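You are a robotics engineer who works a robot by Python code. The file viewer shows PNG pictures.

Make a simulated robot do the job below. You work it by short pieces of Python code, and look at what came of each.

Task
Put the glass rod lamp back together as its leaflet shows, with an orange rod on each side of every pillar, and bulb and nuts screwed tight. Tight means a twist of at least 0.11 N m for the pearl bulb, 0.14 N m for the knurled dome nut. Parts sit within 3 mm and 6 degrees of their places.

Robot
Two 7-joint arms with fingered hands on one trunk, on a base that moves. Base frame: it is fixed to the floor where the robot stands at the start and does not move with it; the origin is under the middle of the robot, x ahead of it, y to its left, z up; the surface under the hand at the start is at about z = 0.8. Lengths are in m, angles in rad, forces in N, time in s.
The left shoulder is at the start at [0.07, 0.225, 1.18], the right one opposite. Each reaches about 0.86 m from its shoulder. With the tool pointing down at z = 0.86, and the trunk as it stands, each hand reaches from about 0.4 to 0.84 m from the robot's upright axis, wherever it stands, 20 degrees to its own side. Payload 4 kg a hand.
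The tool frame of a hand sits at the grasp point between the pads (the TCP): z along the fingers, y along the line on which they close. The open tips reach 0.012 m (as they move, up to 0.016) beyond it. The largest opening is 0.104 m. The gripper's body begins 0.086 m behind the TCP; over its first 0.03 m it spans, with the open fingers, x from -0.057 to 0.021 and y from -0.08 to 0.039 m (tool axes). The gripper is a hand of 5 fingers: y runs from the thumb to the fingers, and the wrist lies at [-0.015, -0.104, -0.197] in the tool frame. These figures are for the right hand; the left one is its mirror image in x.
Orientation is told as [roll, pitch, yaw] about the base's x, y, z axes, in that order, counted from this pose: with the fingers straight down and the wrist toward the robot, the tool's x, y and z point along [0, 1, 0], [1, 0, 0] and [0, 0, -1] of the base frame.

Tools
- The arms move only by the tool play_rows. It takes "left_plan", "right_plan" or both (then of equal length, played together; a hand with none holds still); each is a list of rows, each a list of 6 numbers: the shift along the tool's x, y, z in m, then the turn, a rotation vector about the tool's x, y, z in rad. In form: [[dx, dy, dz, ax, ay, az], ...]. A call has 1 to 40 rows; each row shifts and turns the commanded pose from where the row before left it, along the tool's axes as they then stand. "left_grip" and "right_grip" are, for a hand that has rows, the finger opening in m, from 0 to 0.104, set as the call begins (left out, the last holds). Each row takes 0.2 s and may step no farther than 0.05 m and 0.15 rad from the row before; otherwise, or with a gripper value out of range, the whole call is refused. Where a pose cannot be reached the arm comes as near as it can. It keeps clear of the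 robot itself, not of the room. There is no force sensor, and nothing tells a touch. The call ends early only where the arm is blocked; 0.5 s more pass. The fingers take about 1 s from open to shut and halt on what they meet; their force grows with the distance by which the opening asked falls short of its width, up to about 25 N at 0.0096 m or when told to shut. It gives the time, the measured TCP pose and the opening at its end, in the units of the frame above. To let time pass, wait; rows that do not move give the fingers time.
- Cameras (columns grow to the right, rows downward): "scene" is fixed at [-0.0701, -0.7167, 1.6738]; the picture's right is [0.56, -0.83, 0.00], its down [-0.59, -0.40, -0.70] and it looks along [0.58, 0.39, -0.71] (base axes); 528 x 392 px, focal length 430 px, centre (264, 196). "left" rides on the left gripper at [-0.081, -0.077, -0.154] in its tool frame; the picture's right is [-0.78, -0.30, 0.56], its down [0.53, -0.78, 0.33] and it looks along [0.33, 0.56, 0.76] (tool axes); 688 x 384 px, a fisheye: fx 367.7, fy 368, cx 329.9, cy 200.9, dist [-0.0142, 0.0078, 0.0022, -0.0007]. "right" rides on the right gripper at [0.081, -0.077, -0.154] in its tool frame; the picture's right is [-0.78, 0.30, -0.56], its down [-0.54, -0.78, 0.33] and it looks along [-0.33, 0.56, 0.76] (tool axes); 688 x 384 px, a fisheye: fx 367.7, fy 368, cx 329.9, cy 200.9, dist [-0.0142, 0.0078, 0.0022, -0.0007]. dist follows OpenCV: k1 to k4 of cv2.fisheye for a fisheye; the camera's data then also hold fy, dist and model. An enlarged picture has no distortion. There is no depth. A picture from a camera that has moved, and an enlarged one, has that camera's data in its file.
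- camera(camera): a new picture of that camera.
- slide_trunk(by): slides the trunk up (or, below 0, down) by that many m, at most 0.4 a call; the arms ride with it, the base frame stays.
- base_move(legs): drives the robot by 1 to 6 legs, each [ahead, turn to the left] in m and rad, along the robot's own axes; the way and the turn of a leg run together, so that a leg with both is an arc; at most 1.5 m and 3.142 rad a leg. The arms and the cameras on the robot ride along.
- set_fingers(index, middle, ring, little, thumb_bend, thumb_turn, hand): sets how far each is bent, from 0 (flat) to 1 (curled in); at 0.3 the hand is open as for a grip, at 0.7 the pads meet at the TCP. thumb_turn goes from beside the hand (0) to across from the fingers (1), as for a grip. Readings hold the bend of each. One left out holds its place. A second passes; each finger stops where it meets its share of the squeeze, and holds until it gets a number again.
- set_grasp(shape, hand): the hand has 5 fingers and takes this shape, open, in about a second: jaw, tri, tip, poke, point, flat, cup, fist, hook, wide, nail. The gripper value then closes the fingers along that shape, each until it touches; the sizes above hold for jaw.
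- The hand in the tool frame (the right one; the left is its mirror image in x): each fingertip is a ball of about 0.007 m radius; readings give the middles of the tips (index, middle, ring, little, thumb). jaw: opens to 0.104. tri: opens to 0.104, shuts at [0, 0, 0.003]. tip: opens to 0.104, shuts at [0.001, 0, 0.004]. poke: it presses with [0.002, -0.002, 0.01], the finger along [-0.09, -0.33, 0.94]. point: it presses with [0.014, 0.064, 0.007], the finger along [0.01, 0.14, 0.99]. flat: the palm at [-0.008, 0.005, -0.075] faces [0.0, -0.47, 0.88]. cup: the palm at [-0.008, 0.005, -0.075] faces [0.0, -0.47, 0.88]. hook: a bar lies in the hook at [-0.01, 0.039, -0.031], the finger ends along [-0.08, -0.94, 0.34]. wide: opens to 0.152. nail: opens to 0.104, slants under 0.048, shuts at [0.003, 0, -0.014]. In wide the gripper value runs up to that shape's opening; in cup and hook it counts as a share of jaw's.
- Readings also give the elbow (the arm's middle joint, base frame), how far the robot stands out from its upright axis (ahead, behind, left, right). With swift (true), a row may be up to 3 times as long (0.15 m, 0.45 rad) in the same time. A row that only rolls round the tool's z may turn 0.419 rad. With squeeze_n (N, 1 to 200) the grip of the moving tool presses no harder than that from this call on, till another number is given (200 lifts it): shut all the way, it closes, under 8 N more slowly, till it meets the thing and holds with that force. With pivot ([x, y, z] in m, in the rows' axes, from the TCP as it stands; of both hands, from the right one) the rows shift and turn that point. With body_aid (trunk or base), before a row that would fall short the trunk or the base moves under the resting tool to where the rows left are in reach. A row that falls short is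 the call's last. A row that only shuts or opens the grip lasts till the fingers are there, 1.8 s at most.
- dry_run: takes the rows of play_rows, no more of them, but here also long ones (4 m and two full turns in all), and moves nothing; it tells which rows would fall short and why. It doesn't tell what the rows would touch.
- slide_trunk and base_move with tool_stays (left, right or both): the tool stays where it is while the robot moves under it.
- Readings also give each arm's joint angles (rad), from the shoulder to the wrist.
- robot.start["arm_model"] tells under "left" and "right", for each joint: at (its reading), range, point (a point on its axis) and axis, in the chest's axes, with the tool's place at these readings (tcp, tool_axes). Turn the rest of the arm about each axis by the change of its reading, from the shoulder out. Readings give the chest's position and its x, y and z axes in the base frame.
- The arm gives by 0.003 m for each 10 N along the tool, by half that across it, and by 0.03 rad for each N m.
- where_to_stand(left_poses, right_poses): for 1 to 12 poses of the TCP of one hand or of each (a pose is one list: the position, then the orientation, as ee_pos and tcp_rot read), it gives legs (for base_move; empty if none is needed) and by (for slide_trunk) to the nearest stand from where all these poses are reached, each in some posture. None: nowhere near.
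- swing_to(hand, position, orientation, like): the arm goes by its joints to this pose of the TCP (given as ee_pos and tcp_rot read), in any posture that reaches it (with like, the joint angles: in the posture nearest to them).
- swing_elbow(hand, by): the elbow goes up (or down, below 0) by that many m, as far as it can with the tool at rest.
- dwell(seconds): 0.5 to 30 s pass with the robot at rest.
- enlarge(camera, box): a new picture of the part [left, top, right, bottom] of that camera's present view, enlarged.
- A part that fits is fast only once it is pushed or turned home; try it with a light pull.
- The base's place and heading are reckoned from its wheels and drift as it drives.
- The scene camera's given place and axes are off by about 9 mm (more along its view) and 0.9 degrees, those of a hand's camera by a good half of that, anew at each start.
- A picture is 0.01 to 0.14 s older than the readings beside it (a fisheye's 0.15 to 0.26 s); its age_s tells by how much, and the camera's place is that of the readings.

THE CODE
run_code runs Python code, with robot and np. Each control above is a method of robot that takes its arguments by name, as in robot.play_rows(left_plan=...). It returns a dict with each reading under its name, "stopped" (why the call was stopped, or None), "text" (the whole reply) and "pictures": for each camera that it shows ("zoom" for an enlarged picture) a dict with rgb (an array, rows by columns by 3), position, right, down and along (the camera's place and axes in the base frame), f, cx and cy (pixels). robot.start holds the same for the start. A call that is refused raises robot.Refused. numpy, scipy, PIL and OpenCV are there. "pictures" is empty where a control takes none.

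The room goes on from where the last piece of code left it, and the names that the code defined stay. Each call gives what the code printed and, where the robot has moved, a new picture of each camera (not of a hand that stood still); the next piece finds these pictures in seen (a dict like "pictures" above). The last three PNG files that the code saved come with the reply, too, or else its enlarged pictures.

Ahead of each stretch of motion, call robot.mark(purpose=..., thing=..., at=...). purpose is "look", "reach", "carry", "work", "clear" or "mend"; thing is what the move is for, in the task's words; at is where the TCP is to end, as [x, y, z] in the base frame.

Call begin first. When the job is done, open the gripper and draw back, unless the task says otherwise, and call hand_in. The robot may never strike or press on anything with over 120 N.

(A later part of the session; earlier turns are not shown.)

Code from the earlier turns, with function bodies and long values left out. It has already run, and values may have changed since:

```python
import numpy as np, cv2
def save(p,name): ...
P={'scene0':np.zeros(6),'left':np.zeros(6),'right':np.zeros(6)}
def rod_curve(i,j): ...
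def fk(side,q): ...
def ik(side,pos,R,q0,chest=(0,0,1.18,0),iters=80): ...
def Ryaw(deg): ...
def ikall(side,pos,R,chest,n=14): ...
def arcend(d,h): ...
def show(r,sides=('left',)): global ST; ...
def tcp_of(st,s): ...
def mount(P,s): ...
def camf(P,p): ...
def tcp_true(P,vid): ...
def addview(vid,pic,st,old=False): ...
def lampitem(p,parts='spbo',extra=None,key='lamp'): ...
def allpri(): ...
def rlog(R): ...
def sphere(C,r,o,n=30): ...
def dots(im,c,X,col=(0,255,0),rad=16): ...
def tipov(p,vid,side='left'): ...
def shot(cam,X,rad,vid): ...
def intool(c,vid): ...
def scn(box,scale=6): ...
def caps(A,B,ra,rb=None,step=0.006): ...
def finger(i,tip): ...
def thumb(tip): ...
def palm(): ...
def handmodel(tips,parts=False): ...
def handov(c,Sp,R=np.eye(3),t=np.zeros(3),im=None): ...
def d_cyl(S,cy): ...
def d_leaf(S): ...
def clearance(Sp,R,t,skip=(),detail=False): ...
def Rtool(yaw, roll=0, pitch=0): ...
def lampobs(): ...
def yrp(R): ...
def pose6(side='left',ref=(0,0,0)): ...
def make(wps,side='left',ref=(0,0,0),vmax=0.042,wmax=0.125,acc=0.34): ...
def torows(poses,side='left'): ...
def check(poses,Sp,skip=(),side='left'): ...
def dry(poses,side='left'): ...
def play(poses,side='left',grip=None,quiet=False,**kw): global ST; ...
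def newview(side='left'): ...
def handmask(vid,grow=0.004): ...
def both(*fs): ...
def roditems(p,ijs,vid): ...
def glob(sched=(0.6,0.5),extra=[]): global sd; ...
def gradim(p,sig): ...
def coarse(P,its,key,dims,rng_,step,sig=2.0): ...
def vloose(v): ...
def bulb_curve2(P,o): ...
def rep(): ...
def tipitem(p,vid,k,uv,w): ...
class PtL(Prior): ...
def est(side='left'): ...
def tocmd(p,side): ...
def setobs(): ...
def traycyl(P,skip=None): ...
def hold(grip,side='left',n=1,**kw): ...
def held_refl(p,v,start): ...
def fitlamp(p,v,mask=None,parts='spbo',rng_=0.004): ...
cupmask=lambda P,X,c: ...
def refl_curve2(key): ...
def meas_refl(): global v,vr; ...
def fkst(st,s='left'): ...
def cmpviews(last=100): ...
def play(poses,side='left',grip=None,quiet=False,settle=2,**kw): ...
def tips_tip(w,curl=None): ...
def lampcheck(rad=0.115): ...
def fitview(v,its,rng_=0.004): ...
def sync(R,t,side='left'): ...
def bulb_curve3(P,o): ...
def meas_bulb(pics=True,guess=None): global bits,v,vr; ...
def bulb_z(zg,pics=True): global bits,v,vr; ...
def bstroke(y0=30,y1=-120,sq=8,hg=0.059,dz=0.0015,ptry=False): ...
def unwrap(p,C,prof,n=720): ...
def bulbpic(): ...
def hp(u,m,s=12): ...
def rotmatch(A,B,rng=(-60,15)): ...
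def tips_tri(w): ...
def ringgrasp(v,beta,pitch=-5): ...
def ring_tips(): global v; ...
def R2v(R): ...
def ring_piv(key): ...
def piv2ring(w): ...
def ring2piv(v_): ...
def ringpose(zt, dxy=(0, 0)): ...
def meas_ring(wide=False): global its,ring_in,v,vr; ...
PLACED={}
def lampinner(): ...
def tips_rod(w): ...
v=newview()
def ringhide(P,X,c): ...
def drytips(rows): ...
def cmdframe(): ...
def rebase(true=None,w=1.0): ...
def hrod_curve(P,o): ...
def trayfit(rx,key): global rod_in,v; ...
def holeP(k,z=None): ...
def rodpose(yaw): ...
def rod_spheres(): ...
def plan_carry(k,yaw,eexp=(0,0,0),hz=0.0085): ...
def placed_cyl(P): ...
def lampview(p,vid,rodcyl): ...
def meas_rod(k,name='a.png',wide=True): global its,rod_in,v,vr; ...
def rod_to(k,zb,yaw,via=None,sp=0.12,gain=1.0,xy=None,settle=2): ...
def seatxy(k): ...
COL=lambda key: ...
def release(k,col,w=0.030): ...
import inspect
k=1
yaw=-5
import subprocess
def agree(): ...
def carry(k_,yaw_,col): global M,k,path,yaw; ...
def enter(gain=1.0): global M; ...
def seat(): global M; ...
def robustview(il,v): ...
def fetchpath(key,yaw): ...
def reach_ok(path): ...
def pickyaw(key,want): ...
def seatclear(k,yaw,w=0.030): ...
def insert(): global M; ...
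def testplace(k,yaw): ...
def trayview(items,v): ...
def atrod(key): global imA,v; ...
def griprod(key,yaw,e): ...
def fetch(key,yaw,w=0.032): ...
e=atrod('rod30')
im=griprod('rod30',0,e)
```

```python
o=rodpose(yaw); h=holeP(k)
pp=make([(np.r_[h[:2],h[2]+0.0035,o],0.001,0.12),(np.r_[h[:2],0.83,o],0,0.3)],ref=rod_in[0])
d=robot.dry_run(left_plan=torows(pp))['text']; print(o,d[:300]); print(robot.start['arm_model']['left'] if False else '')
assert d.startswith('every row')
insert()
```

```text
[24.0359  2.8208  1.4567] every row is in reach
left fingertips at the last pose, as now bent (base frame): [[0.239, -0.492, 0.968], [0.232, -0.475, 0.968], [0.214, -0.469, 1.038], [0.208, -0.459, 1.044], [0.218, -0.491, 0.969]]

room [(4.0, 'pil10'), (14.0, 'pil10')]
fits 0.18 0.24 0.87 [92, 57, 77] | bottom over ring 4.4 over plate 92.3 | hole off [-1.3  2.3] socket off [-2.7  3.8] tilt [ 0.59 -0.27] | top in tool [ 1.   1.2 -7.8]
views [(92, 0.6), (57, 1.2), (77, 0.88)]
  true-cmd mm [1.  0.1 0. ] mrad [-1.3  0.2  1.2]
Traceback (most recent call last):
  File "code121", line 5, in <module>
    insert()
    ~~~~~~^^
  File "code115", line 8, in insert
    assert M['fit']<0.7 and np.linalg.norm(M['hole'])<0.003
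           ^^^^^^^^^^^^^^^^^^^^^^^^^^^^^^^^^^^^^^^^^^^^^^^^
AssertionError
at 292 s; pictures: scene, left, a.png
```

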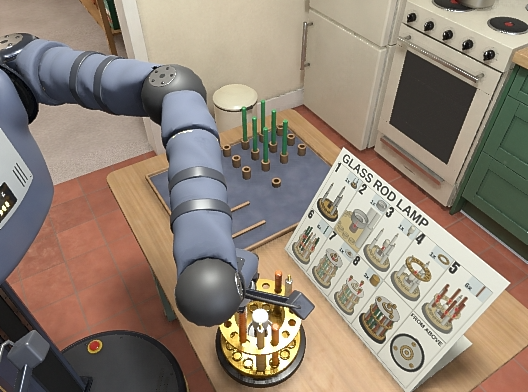

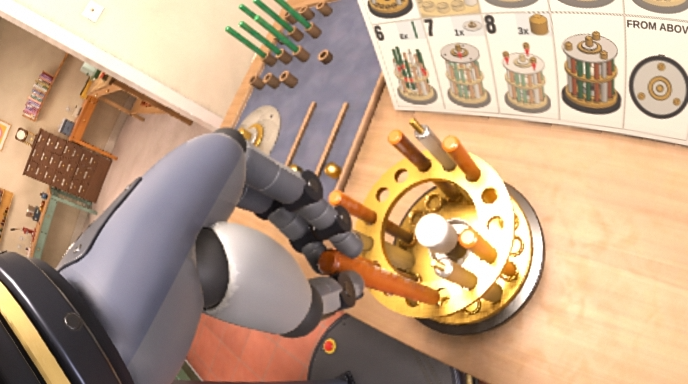

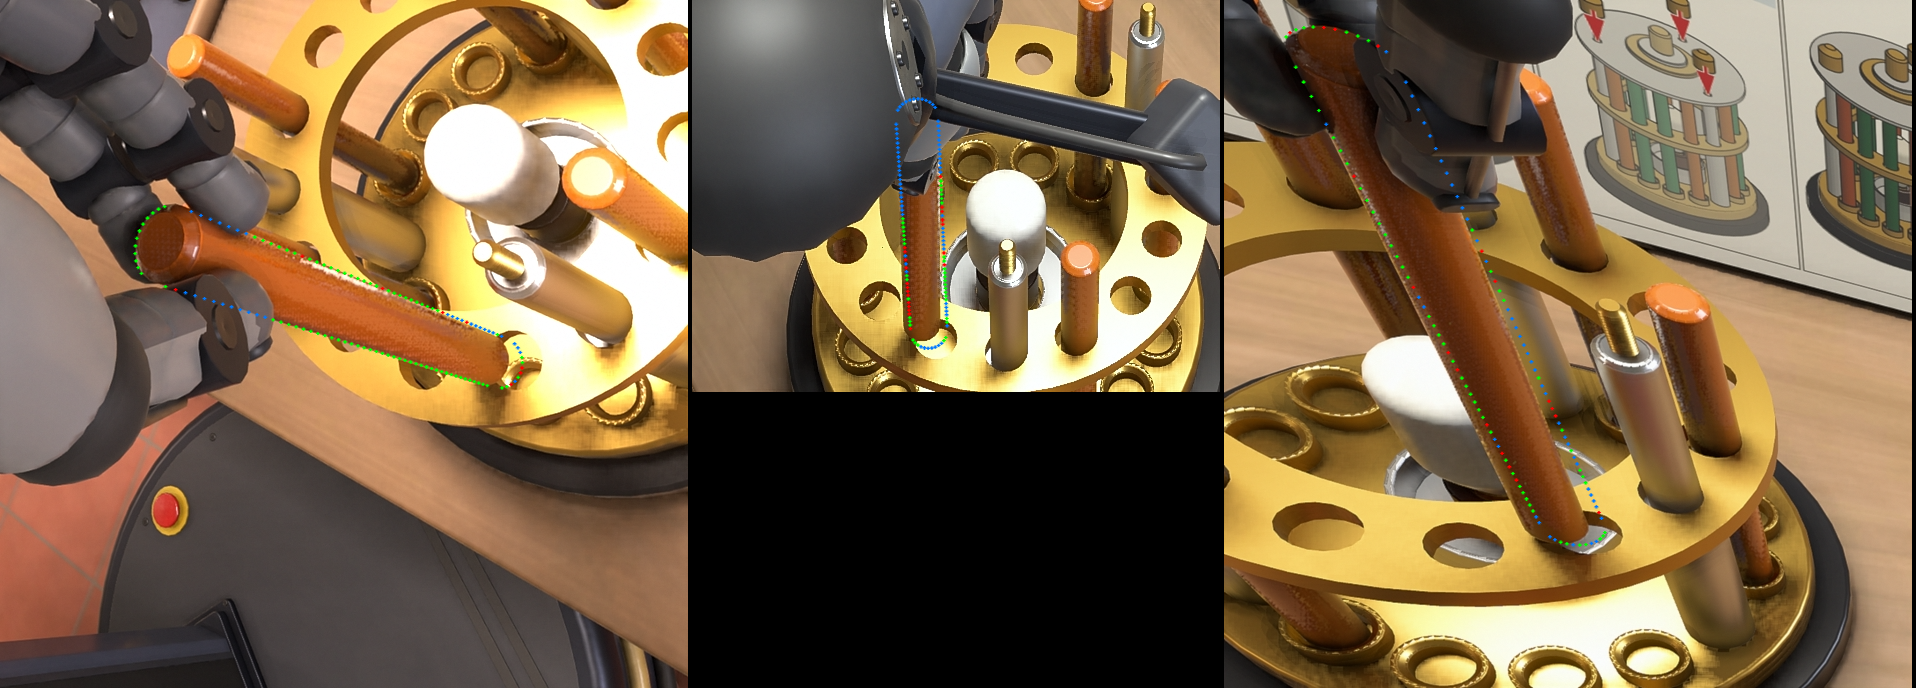

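```python
M=meas_rod(k,wide=True); agree(); rebase(tcp_true(P,v)); print(rod_in,ST['left_fingertips'])
```

```text
fits 0.20 0.25 0.44 [106, 76, 109] | bottom over ring 4.5 over plate 92.4 | hole off [-0.4  6. ] socket off [-1.4  9.7] tilt [ 0.31 -1.74] | top in tool [ 0.8  1.3 -7.8]
views [(106, 0.53), (76, 0.41), (109, 0.44)]
  true-cmd mm [1.  0.1 0. ] mrad [-1.3  0.2  1.2]
(array([-0.0018, -0.0015,  0.1415]), array([ 0.018 ,  0.019 , -0.9997])) [[-0.0097, 0.0079, 0.0043], [0.0093, 0.0082, 0.0037], [0.0254, -0.0043, -0.0644], [0.0364, -0.0055, -0.0701], [-0.0005, -0.0107, 0.0031]]
at 292 s; pictures: scene, a.png
```

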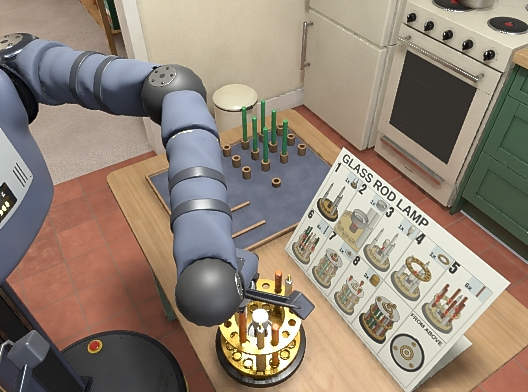

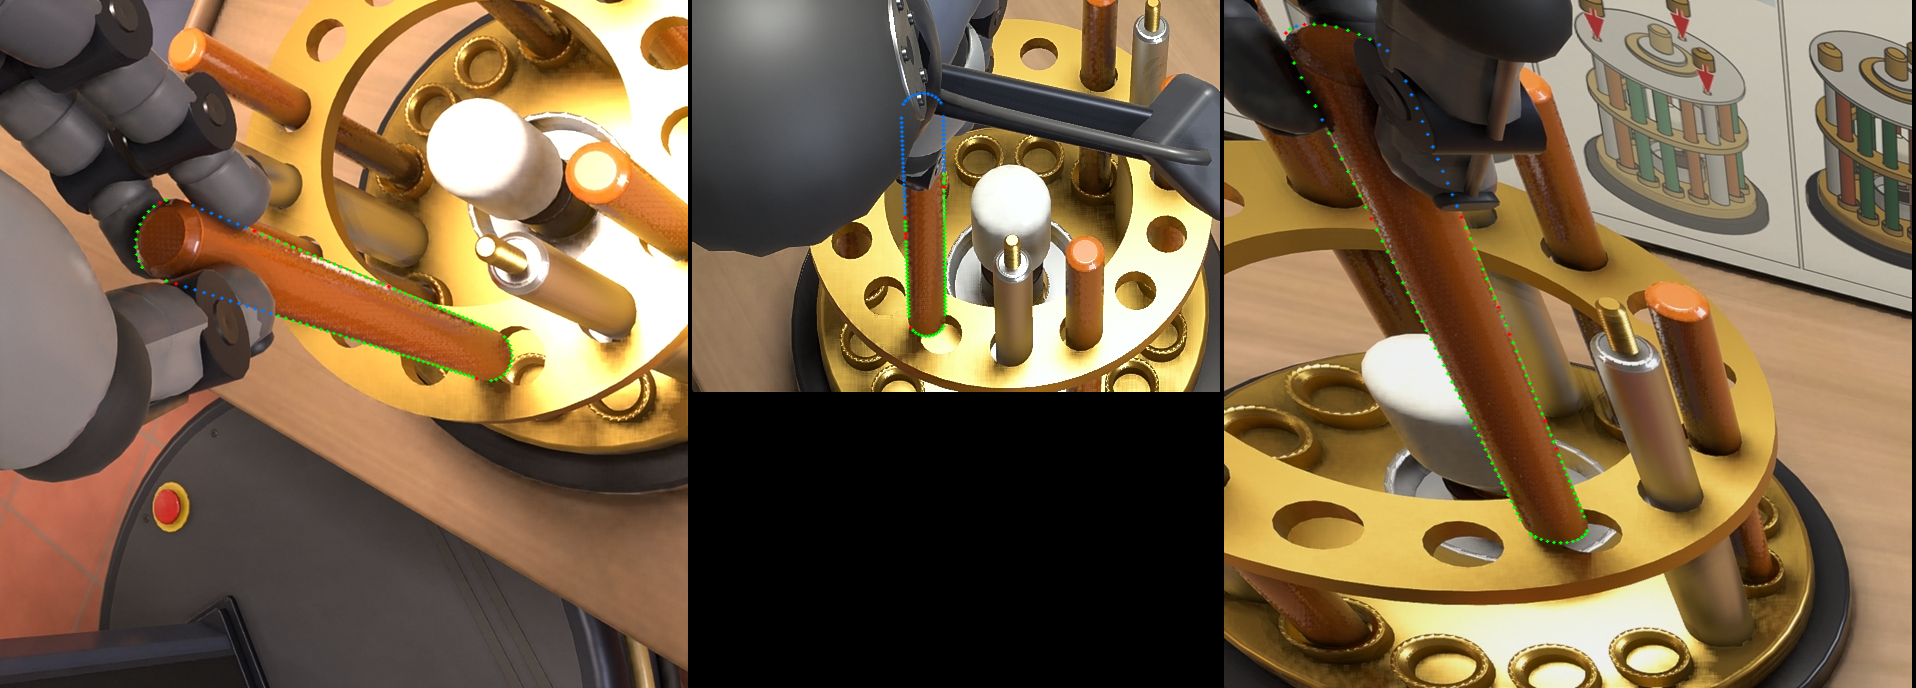

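```python
for i in range(2):
    hold(None,n=1+i,settle=0,quiet=True)
    M=meas_rod(k,wide=True); agree(); print(ST['clock'],rod_in)
```

```text
fits 0.21 0.23 0.46 [106, 76, 108] | bottom over ring 4.7 over plate 92.6 | hole off [-0.3  6. ] socket off [-1.4  9.7] tilt [ 0.4  -1.73] | top in tool [ 0.8  1.4 -7.8]
views [(106, 0.47), (76, 0.41), (108, 0.48)]
292.6 (array([-0.0017, -0.0016,  0.1415]), array([ 0.0171,  0.0199, -0.9997]))
fits 0.18 0.22 0.47 [107, 75, 107] | bottom over ring 4.9 over plate 92.8 | hole off [-0.2  5.9] socket off [-1.1  9.5] tilt [ 0.35 -1.69] | top in tool [ 0.8  1.2 -8. ]
views [(107, 0.44), (75, 0.45), (107, 0.48)]
293.1 (array([-0.0018, -0.0018,  0.1413]), array([ 0.0178,  0.0199, -0.9996]))
at 293 s; pictures: scene, a.png
```

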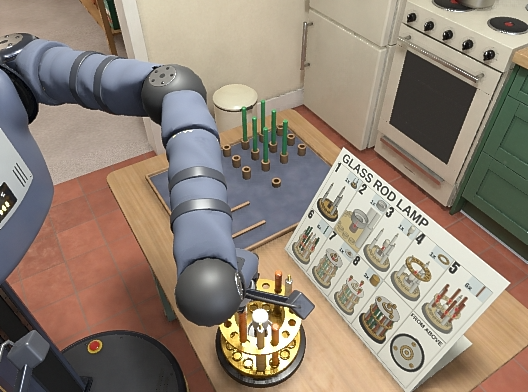

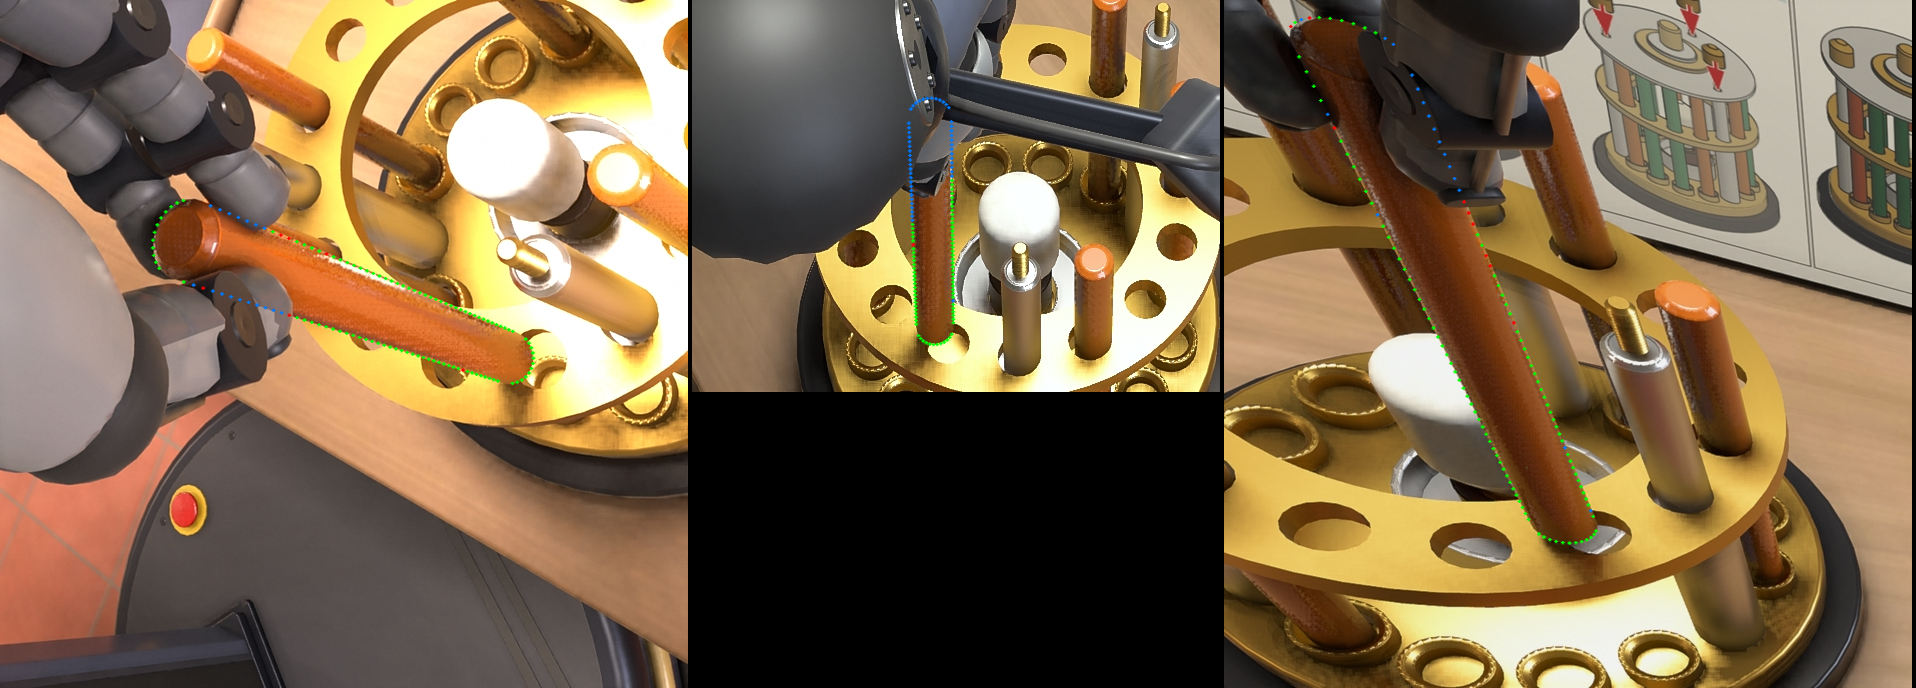

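```python
def insert():
    global M
    sc=seatclear(k,yaw); print('room',[(round(float(a)*1e3,1),b) for a,b in sc]); assert min(s[0] for s in sc)>0.002
    assert M['fit']<0.7
    if np.linalg.norm(M['hole'])>0.003:
        rod_to(k,holeP(k)[2]+0.0035,yaw,settle=3,sp=0.08)
        M=meas_rod(k,wide=True); agree(); rebase(tcp_true(P,v))
        assert M['fit']<0.7 and np.linalg.norm(M['hole'])<0.003
    enter(0.9 if np.linalg.norm(M['hole'])>0.002 else 0.75)
    ok=seat(); print('seated',ok); return ok
rebase(tcp_true(P,v)); insert()
```

```text
true-cmd mm [ 1.4 -0.1  0.2] mrad [-2.1 -0.2  1.6]
room [(4.4, 'pil10'), (14.1, 'pil10')]
fits 0.20 0.24 0.58 [105, 80, 109] | bottom over ring 2.8 over plate 90.7 | hole off [ 0.7 -0.1] socket off [1.2 0.5] tilt [-0.65  0.31] | top in tool [ 1.2  1.3 -7.7]
views [(105, 0.51), (80, 0.6), (109, 0.61)]
  true-cmd mm [ 0.3  0.6 -0.3] mrad [ 1.6 -1.3  0.4]
fits 0.20 0.22 0.56 [87, 62, 92] | bottom over ring -12.2 over plate 75.7 | hole off [ 0.2 -0.9] socket off [-0.7 -0.5] tilt [0.32 0.44] | top in tool [ 1.3  1.4 -7.7]
views [(87, 0.52), (62, 0.68), (92, 0.54)]
  true-cmd mm [ 1.2  0.6 -0.7] mrad [-1.1  0.3 -1.4]
fits 0.16 0.25 0.44 [37, 2, 82] | bottom over ring -86.8 over plate 1.1 | hole off [ 0.4 -0.5] socket off [-0.  -0.1] tilt [-0.03  0.42] | top in tool [ 1.2  1.5 -7.4]
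views [(37, 0.28), (2, 1.19), (82, 0.61)]
  true-cmd mm [1.6 1.  0.3] mrad [-2.4 -1.4 -2.5]
lamp shift mm/mrad [ 0.01  0.15 -0.43] med 0.41
seated True
at 298 s; pictures: scene, left, a.png, b.png, c.png
```

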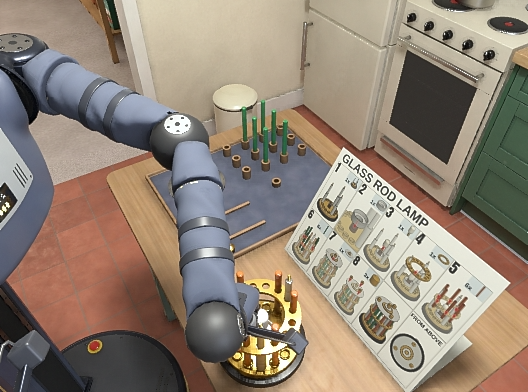

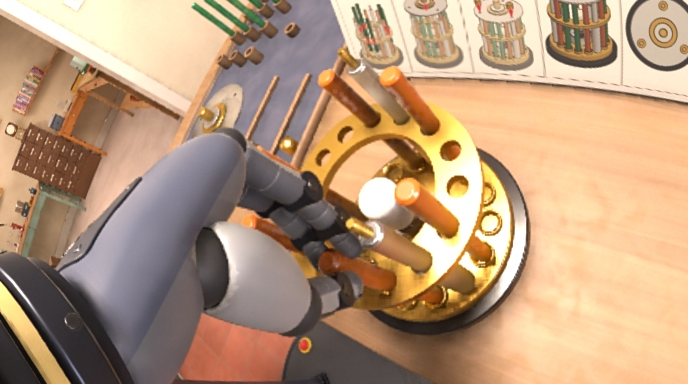

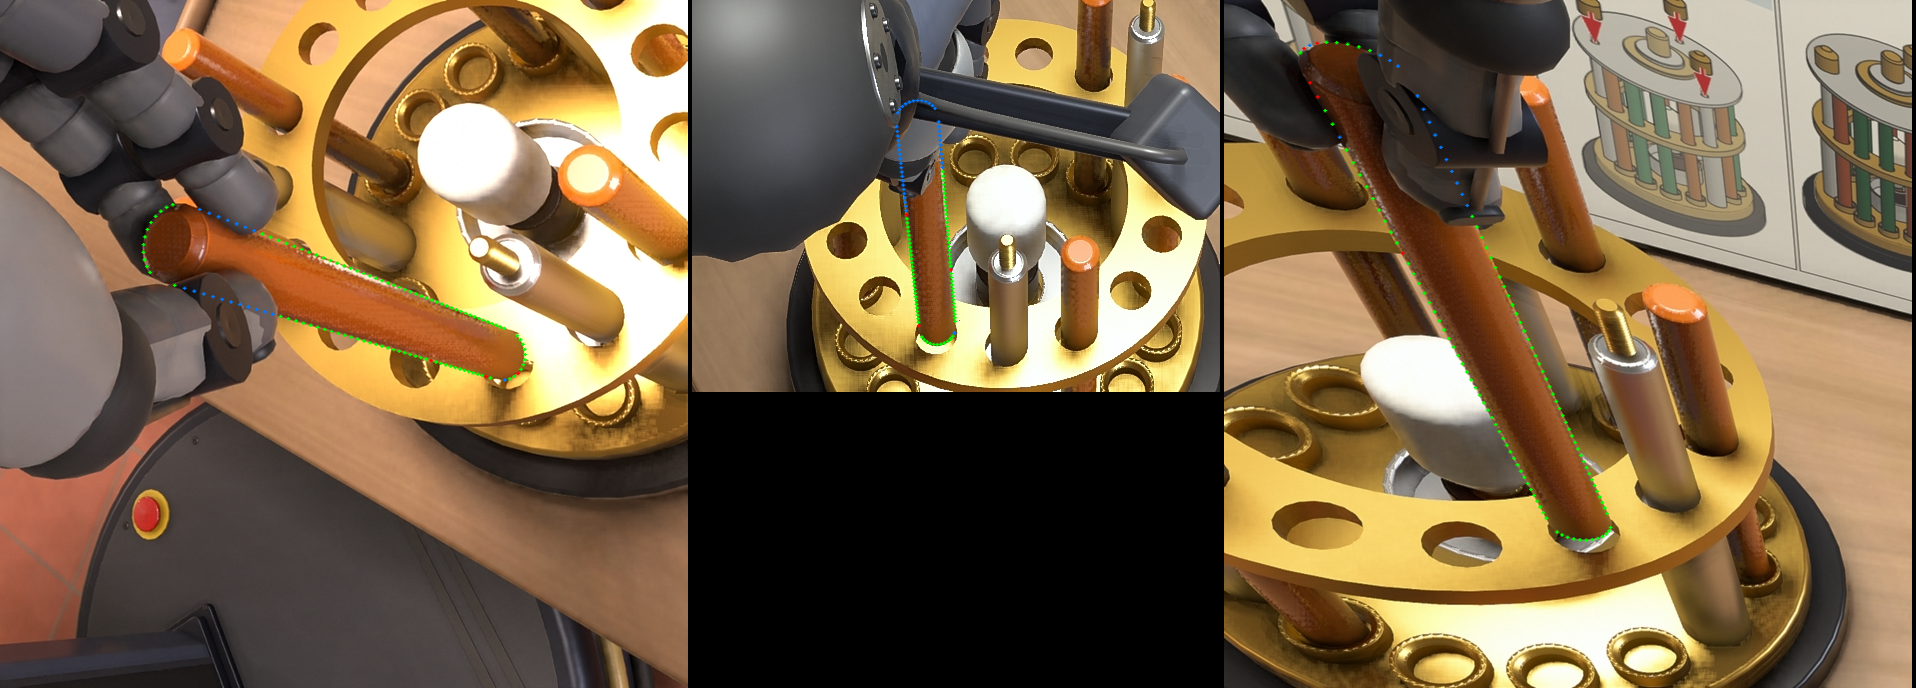

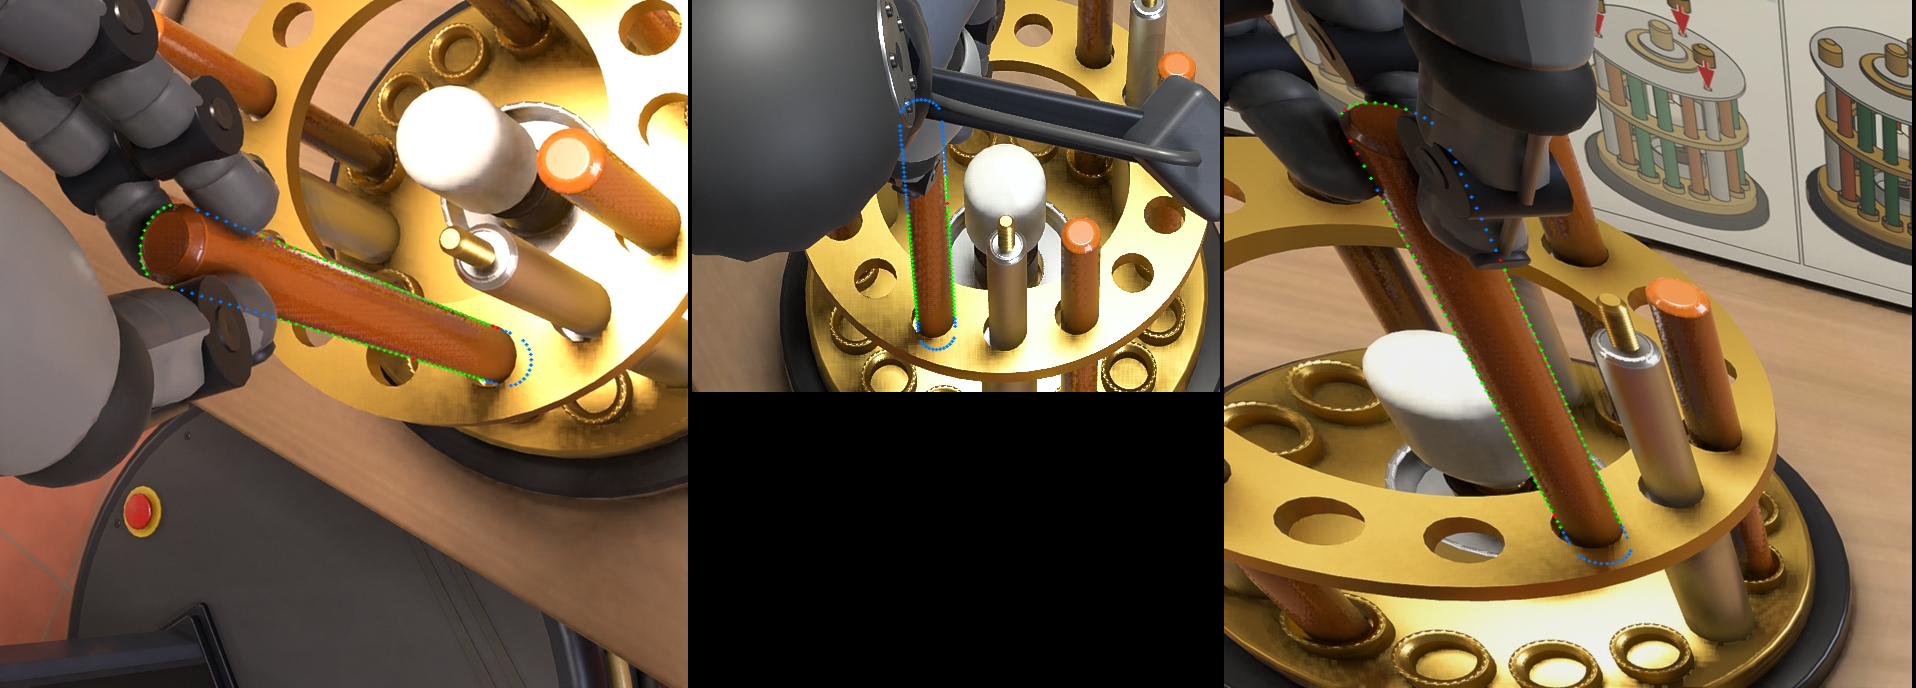

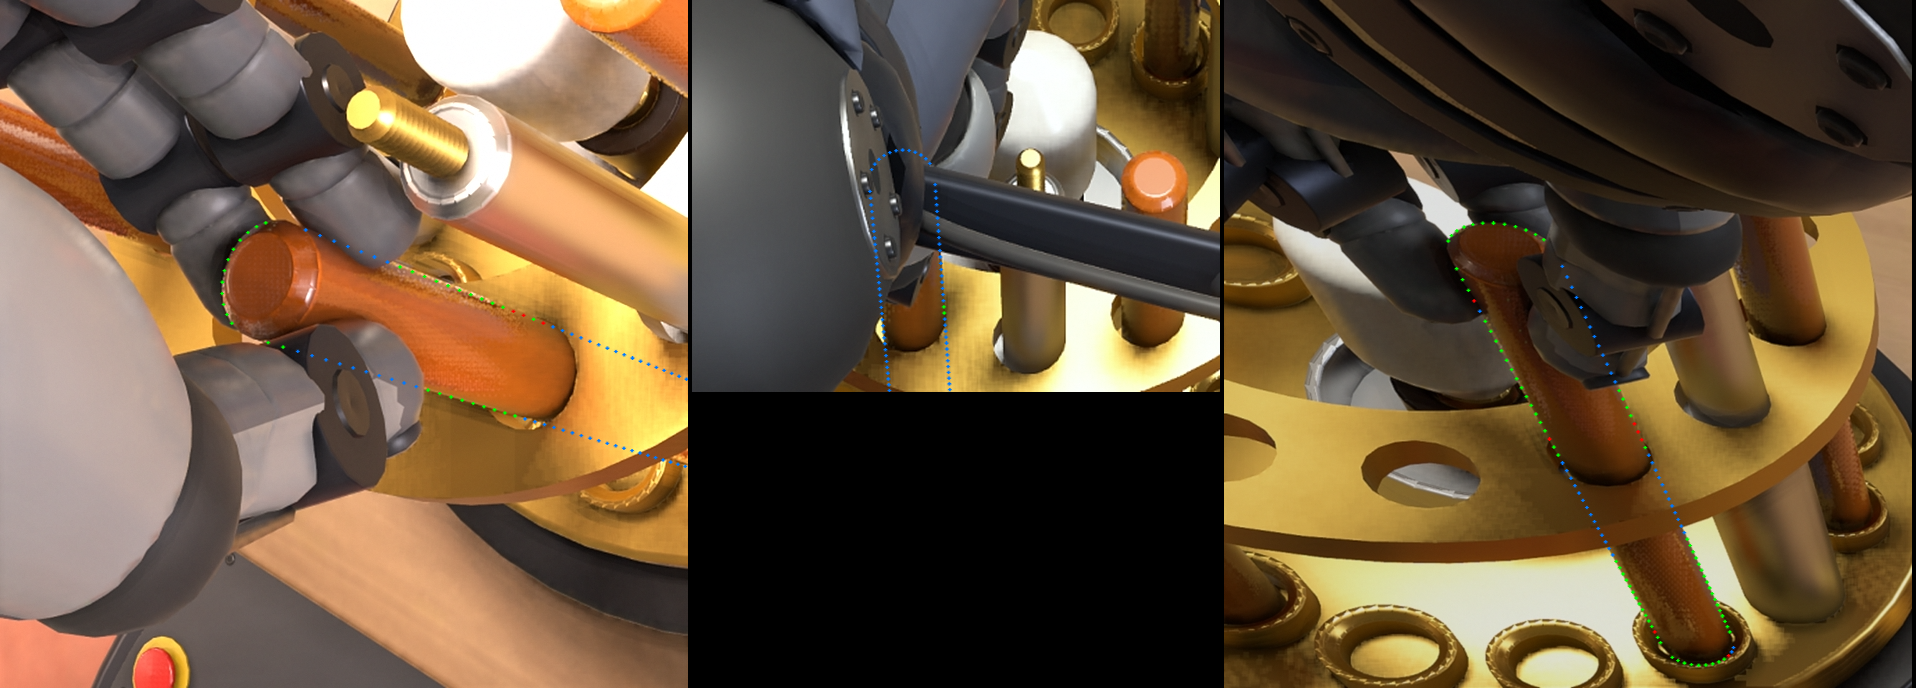

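```python
keep=(rod_in,dict(PLACED)); tipsC=np.array(ST['left_fingertips'])
def scan(k,placed):
    global rod_in
    PLACED.clear(); PLACED.update(placed); rod_in=(np.array([-0.0015,-0.004,0.143]),np.array([0.008,0.035,-1.])/np.linalg.norm([0.008,0.035,1]))
    out=[]
    for yy in range(-130,45,10):
        sc=seatclear(k,yy); out.append('%d:%.0f'%(yy,min(s[0] for s in sc)*1e3))
    return ' '.join(out)
base={q:'o' for q in (14,1,4,6,9,11)}
for a,b in ((13,12),(12,13),(3,2),(2,3),(8,7),(7,8)):
    print(a,'first ',scan(a,base)); print(b,'second',scan(b,{**base,a:'g'})); print()
rod_in=keep[0]; PLACED.clear(); PLACED.update(keep[1]); setobs(); lampinner(); print(PLACED)
```

```text
13 first  -130:-6 -120:-2 -110:1 -100:5 -90:8 -80:8 -70:6 -60:4 -50:2 -40:-0 -30:-3 -20:-6 -10:-9 0:-10 10:-14 20:-10 30:-7 40:-11
12 second -130:-1 -120:1 -110:3 -100:5 -90:5 -80:3 -70:1 -60:-1 -50:-4 -40:-7 -30:-10 -20:-14 -10:-13 0:-8 10:-9 20:-13 30:-12 40:-7

12 first  -130:-1 -120:1 -110:3 -100:5 -90:7 -80:8 -70:5 -60:1 -50:-2 -40:-5 -30:-10 -20:-14 -10:-12 0:-7 10:-4 20:-0 30:3 40:7
13 second -130:-6 -120:-3 -110:-1 -100:0 -90:3 -80:5 -70:6 -60:4 -50:2 -40:-0 -30:-3 -20:-6 -10:-9 0:-12 10:-14 20:-10 30:-7 40:-11

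3 first  -130:2 -120:4 -110:6 -100:5 -90:0 -80:-1 -70:1 -60:-3 -50:-6 -40:-11 -30:-14 -20:-11 -10:-6 0:-3 10:1 20:4 30:8 40:8
2 second -130:-5 -120:-8 -110:-10 -100:-13 -90:-11 -80:-7 -70:-10 -60:-13 -50:-13 -40:-9 -30:-5 -20:-2 -10:-0 0:2 10:4 20:6 30:5 40:3

2 first  -130:-5 -120:-8 -110:-10 -100:-13 -90:-11 -80:-7 -70:-10 -60:-13 -50:-11 -40:-6 -30:-2 -20:-2 -10:-0 0:2 10:4 20:6 30:8 40:9
3 second -130:1 -120:-1 -110:-4 -100:-7 -90:-10 -80:-12 -70:-13 -60:-8 -50:-8 -40:-13 -30:-14 -20:-11 -10:-6 0:-3 10:-1 20:1 30:3 40:5

8 first  -130:-8 -120:-10 -110:-14 -100:-10 -90:-7 -80:-11 -70:-13 -60:-10 -50:-5 -40:-2 -30:-1 -20:1 -10:3 0:5 10:7 20:4 30:-0 40:-2
7 second -130:-13 -120:-9 -110:-8 -100:-12 -90:-12 -80:-8 -70:-4 -60:-2 -50:-1 -40:1 -30:-0 -20:-3 -10:-6 0:-9 10:-10 20:-13 30:-11 40:-7

7 first  -130:-11 -120:-7 -110:-3 -100:0 -90:4 -80:7 -70:8 -60:6 -50:3 -40:1 -30:-0 -20:-3 -10:-6 0:-9 10:-10 20:-13 30:-11 40:-7
8 second -130:-8 -120:-13 -110:-14 -100:-10 -90:-7 -80:-11 -70:-13 -60:-10 -50:-5 -40:-2 -30:-1 -20:1 -10:0 0:-2 10:-4 20:-8 30:-10 40:-12

{14: 'orange rod', 1: 'orange rod', 4: 'orange rod', 6: 'orange rod', 11: 'orange rod'}
at 298 s; pictures: none, as the robot has not moved
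```

```python
def det(k,yy,placed,w=0.030,dz=0):
    global rod_in
    keep=(rod_in,dict(PLACED))
    PLACED.clear(); PLACED.update(placed); rod_in=(np.array([-0.0015,-0.004,0.143]),np.array([0.008,0.035,-1.])/np.linalg.norm([0.008,0.035,1]))
    setobs(); lampinner(); R=Rtool(*rodpose(yy)); t=np.r_[seatxy(k),P['lz'][5]+dz]-R@rod_in[0]
    for T in (tipsC,tips_rod(w)): print(k,yy,clearance(handmodel(T),R,t,skip=('floor','L%d'%k),detail=True)[:2])
    rod_in=keep[0]; PLACED.clear(); PLACED.update(keep[1]); setobs(); lampinner()
for yy in (-22,-17,-12): det(8,yy,{**base,7:'g'})
for yy in (-47,-42,-37): det(7,yy,{**base,8:'g'})
print(subprocess.run("grep -n 'def handmodel' -A 24 /workdir/runs/start0/lib*.py | tail -30",shell=True,capture_output=True,text=True).stdout)
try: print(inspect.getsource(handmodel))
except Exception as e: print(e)
```

```text
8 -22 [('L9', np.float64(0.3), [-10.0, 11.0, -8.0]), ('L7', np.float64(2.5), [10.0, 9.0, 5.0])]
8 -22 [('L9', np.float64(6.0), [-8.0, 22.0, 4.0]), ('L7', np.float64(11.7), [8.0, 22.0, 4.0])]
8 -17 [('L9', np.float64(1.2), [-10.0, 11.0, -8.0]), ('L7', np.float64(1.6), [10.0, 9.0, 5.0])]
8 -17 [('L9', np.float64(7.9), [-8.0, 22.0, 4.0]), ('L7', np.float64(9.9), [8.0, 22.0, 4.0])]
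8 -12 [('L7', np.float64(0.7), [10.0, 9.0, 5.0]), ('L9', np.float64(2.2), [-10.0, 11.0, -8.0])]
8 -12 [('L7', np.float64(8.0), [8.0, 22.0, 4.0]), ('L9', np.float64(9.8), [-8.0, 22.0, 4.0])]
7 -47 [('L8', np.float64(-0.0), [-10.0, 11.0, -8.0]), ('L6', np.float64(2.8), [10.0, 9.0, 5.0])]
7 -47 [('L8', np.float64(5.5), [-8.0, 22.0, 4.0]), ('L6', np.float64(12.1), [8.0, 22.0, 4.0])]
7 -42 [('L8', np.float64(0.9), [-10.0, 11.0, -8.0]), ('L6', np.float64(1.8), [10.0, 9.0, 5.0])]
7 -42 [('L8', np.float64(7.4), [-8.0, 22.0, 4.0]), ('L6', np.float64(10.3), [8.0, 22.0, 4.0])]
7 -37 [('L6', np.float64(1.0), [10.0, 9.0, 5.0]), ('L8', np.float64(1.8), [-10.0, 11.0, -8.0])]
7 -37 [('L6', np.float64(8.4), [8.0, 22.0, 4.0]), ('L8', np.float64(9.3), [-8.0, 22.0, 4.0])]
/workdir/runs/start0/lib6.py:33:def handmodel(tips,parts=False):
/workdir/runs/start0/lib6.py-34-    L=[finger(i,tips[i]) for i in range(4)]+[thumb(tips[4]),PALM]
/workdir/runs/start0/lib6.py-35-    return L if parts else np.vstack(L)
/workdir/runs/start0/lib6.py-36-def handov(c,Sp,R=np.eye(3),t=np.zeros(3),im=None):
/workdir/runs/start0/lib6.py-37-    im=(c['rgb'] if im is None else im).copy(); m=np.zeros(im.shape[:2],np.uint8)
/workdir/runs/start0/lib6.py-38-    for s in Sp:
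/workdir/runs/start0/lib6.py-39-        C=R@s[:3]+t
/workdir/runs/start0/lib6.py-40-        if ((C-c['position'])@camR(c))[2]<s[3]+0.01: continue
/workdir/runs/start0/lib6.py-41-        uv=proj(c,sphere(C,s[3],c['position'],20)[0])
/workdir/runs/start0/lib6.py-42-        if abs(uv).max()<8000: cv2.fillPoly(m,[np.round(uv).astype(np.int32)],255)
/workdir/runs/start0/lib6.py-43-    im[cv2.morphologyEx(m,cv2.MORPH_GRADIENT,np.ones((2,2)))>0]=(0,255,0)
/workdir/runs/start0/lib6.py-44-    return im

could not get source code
at 298 s; pictures: none, as the robot has not moved
```

```python
release(9,'orange rod')
y=pickyaw('rod12',-85); print(y)
im=fetch('rod12',y); save(im,'a.png')
testplace(13,-85)
```

```text
-50.0
rows 22 min clearance mm 9.1 rod12 row 21
at rod12 fit 0.21 error in tool mm [ 0.6 -0.  -0.3] q [1.775, 1.531, -2.211, 1.703, -2.026, 0.559, -2.508]
  true-cmd mm [ 0.5 -0.5 -0.2] mrad [-1.9 -0.6  1. ]
width 0.0082 [[-0.0094, 0.0086, 0.0048], [0.0098, 0.0097, 0.004], [0.0249, -0.0066, -0.0569], [0.0357, -0.0083, -0.0642], [0.0005, -0.0118, 0.0022]]
tray fit 0.17 rod fit 0.39 bottom in tool [-0.     -0.      0.1427] axis [ 0.0046 -0.0014 -1.    ] top [ 0.0007 -0.0002 -0.0067]
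  true-cmd mm [ 0.9 -0.7 -0.8] mrad [-1.3 -1.1  1.3]
carry 24 rows, lift 0.875 cross 1.025 clearance 21.0 L14
13 -85 every row is in reach [(9.9, 'L14'), (13.3, 'L14')]
at 306 s; pictures: scene, left, a.png
```

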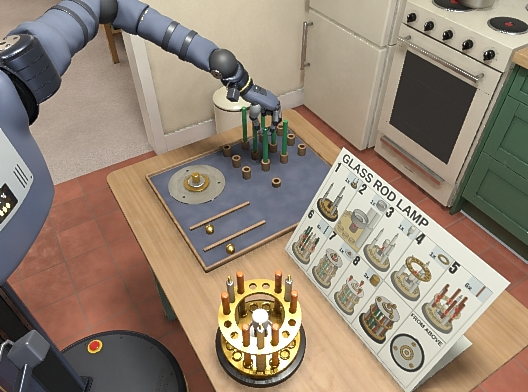

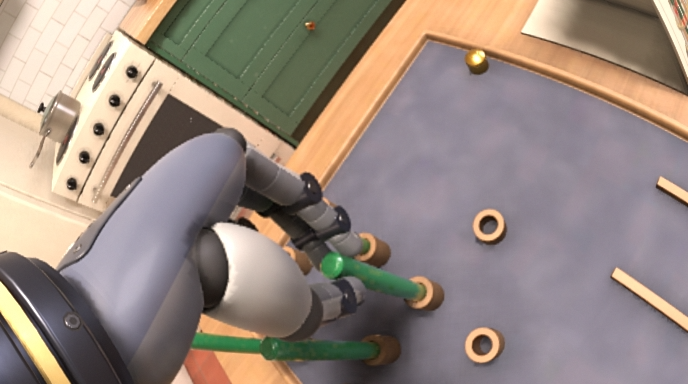

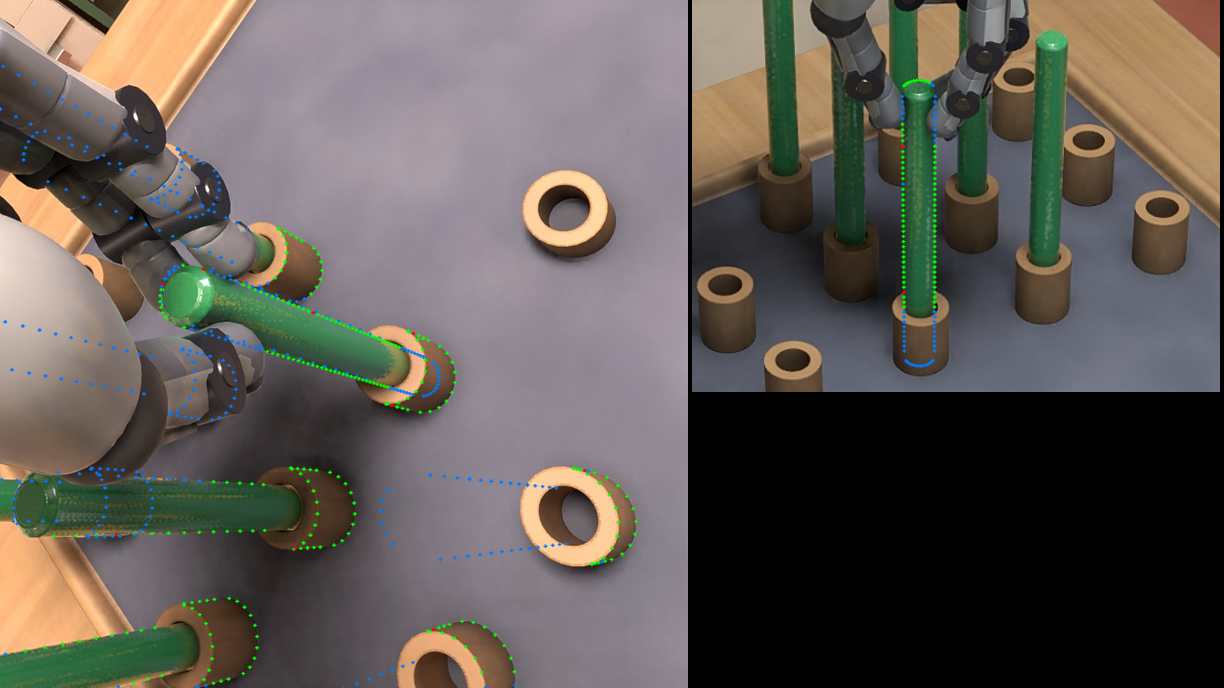

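```python
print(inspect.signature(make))
carry(13,-85,'green rod')
```

```text
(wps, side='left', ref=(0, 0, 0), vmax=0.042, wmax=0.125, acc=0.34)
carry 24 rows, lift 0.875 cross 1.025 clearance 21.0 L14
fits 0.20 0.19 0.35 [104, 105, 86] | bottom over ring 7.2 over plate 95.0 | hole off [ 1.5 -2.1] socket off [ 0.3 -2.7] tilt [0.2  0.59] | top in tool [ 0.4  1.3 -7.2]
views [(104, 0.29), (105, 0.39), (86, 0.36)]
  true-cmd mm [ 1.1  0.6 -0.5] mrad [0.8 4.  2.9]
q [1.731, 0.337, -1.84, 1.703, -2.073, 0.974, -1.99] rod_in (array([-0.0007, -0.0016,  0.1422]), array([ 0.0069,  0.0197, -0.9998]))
at 312 s; pictures: scene, left, a.png
```

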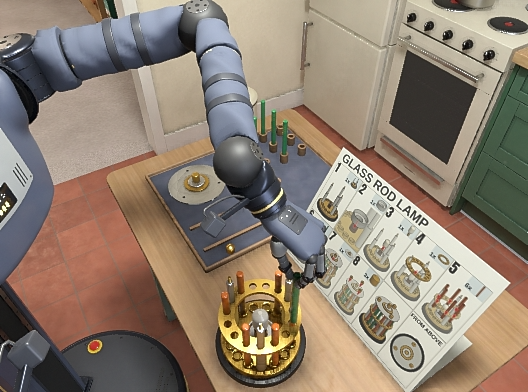

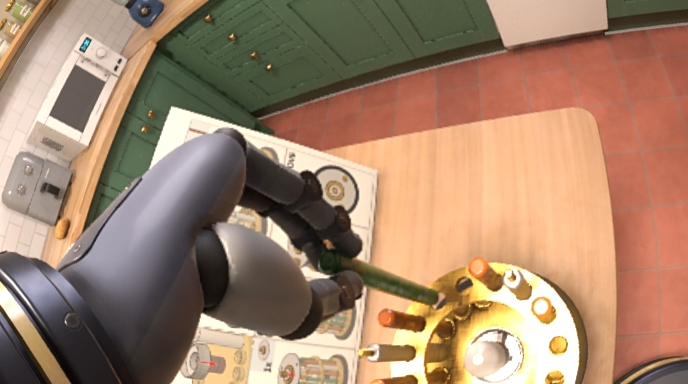

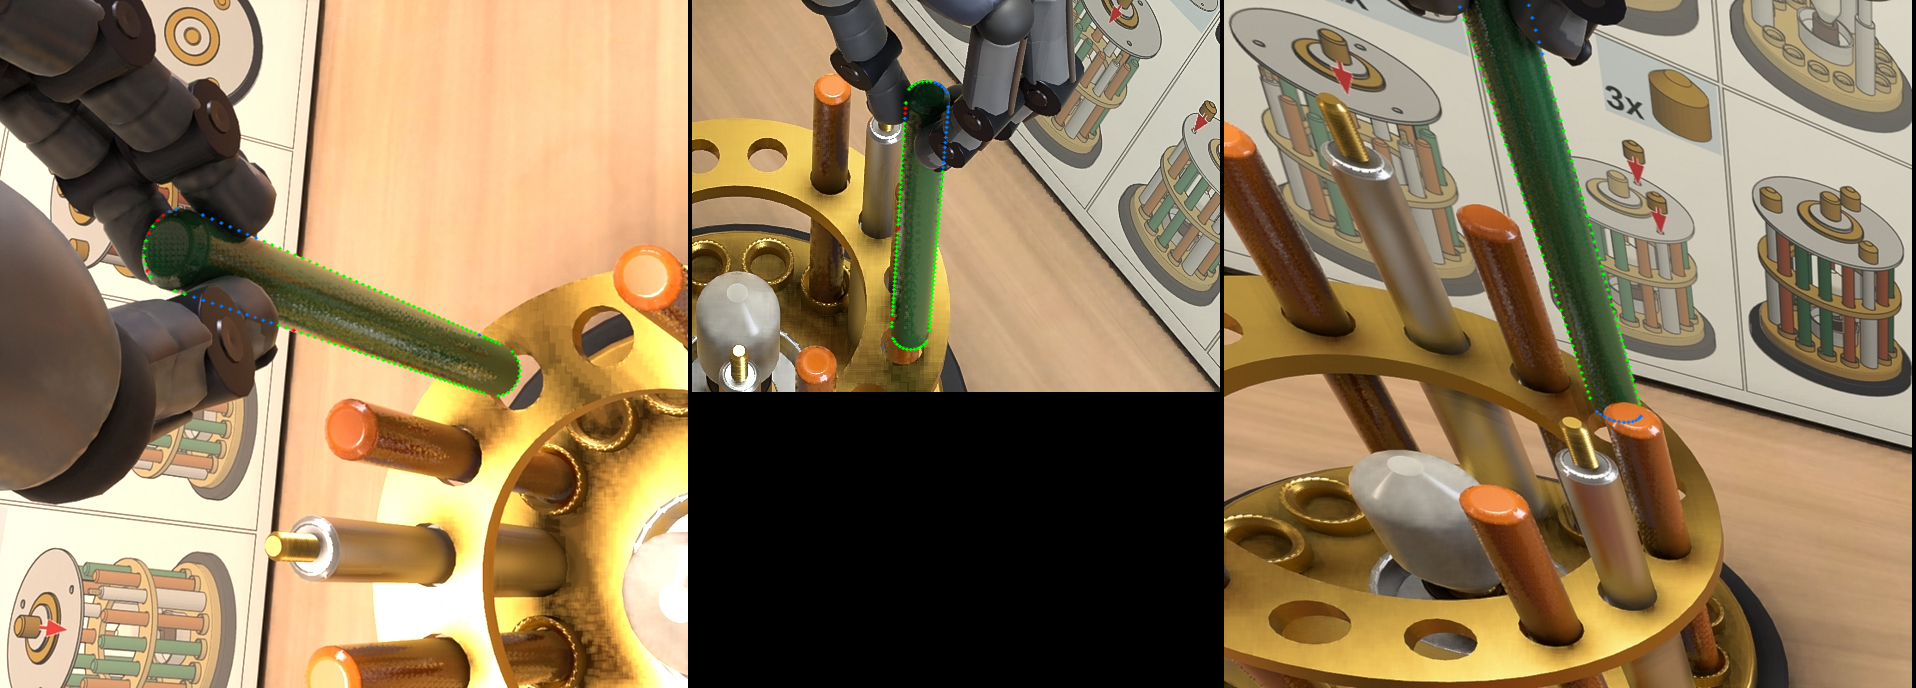

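```python
ok=insert()
```

```text
room [(10.0, 'L14'), (13.6, 'L14')]
fits 0.21 0.18 0.53 [90, 86, 68] | bottom over ring -11.0 over plate 76.9 | hole off [ 0.1 -0.3] socket off [ 0.2 -0.1] tilt [-0.72  0.16] | top in tool [-0.1  0.9 -8.4]
views [(90, 0.39), (86, 0.62), (68, 0.66)]
  true-cmd mm [-0.3  0.7 -0.3] mrad [-5.1 -1.1  3.3]
fits 0.19 0.23 0.80 [48, 32, 25] | bottom over ring -80.5 over plate 7.3 | hole off [-0.1 -1. ] socket off [-1.6 -0.5] tilt [ 0.39 -0.09] | top in tool [ 0.6  1.  -8.7]
views [(48, 1.15), (32, 0.68), (25, 0.71)]
  true-cmd mm [-1.1 -0.6  6.7] mrad [-12.9  -0.7   4.4]
lamp shift mm/mrad [-0.06  0.08  0.2 ] med 0.35
seated False
at 317 s; pictures: scene, left, b.png, c.png
```

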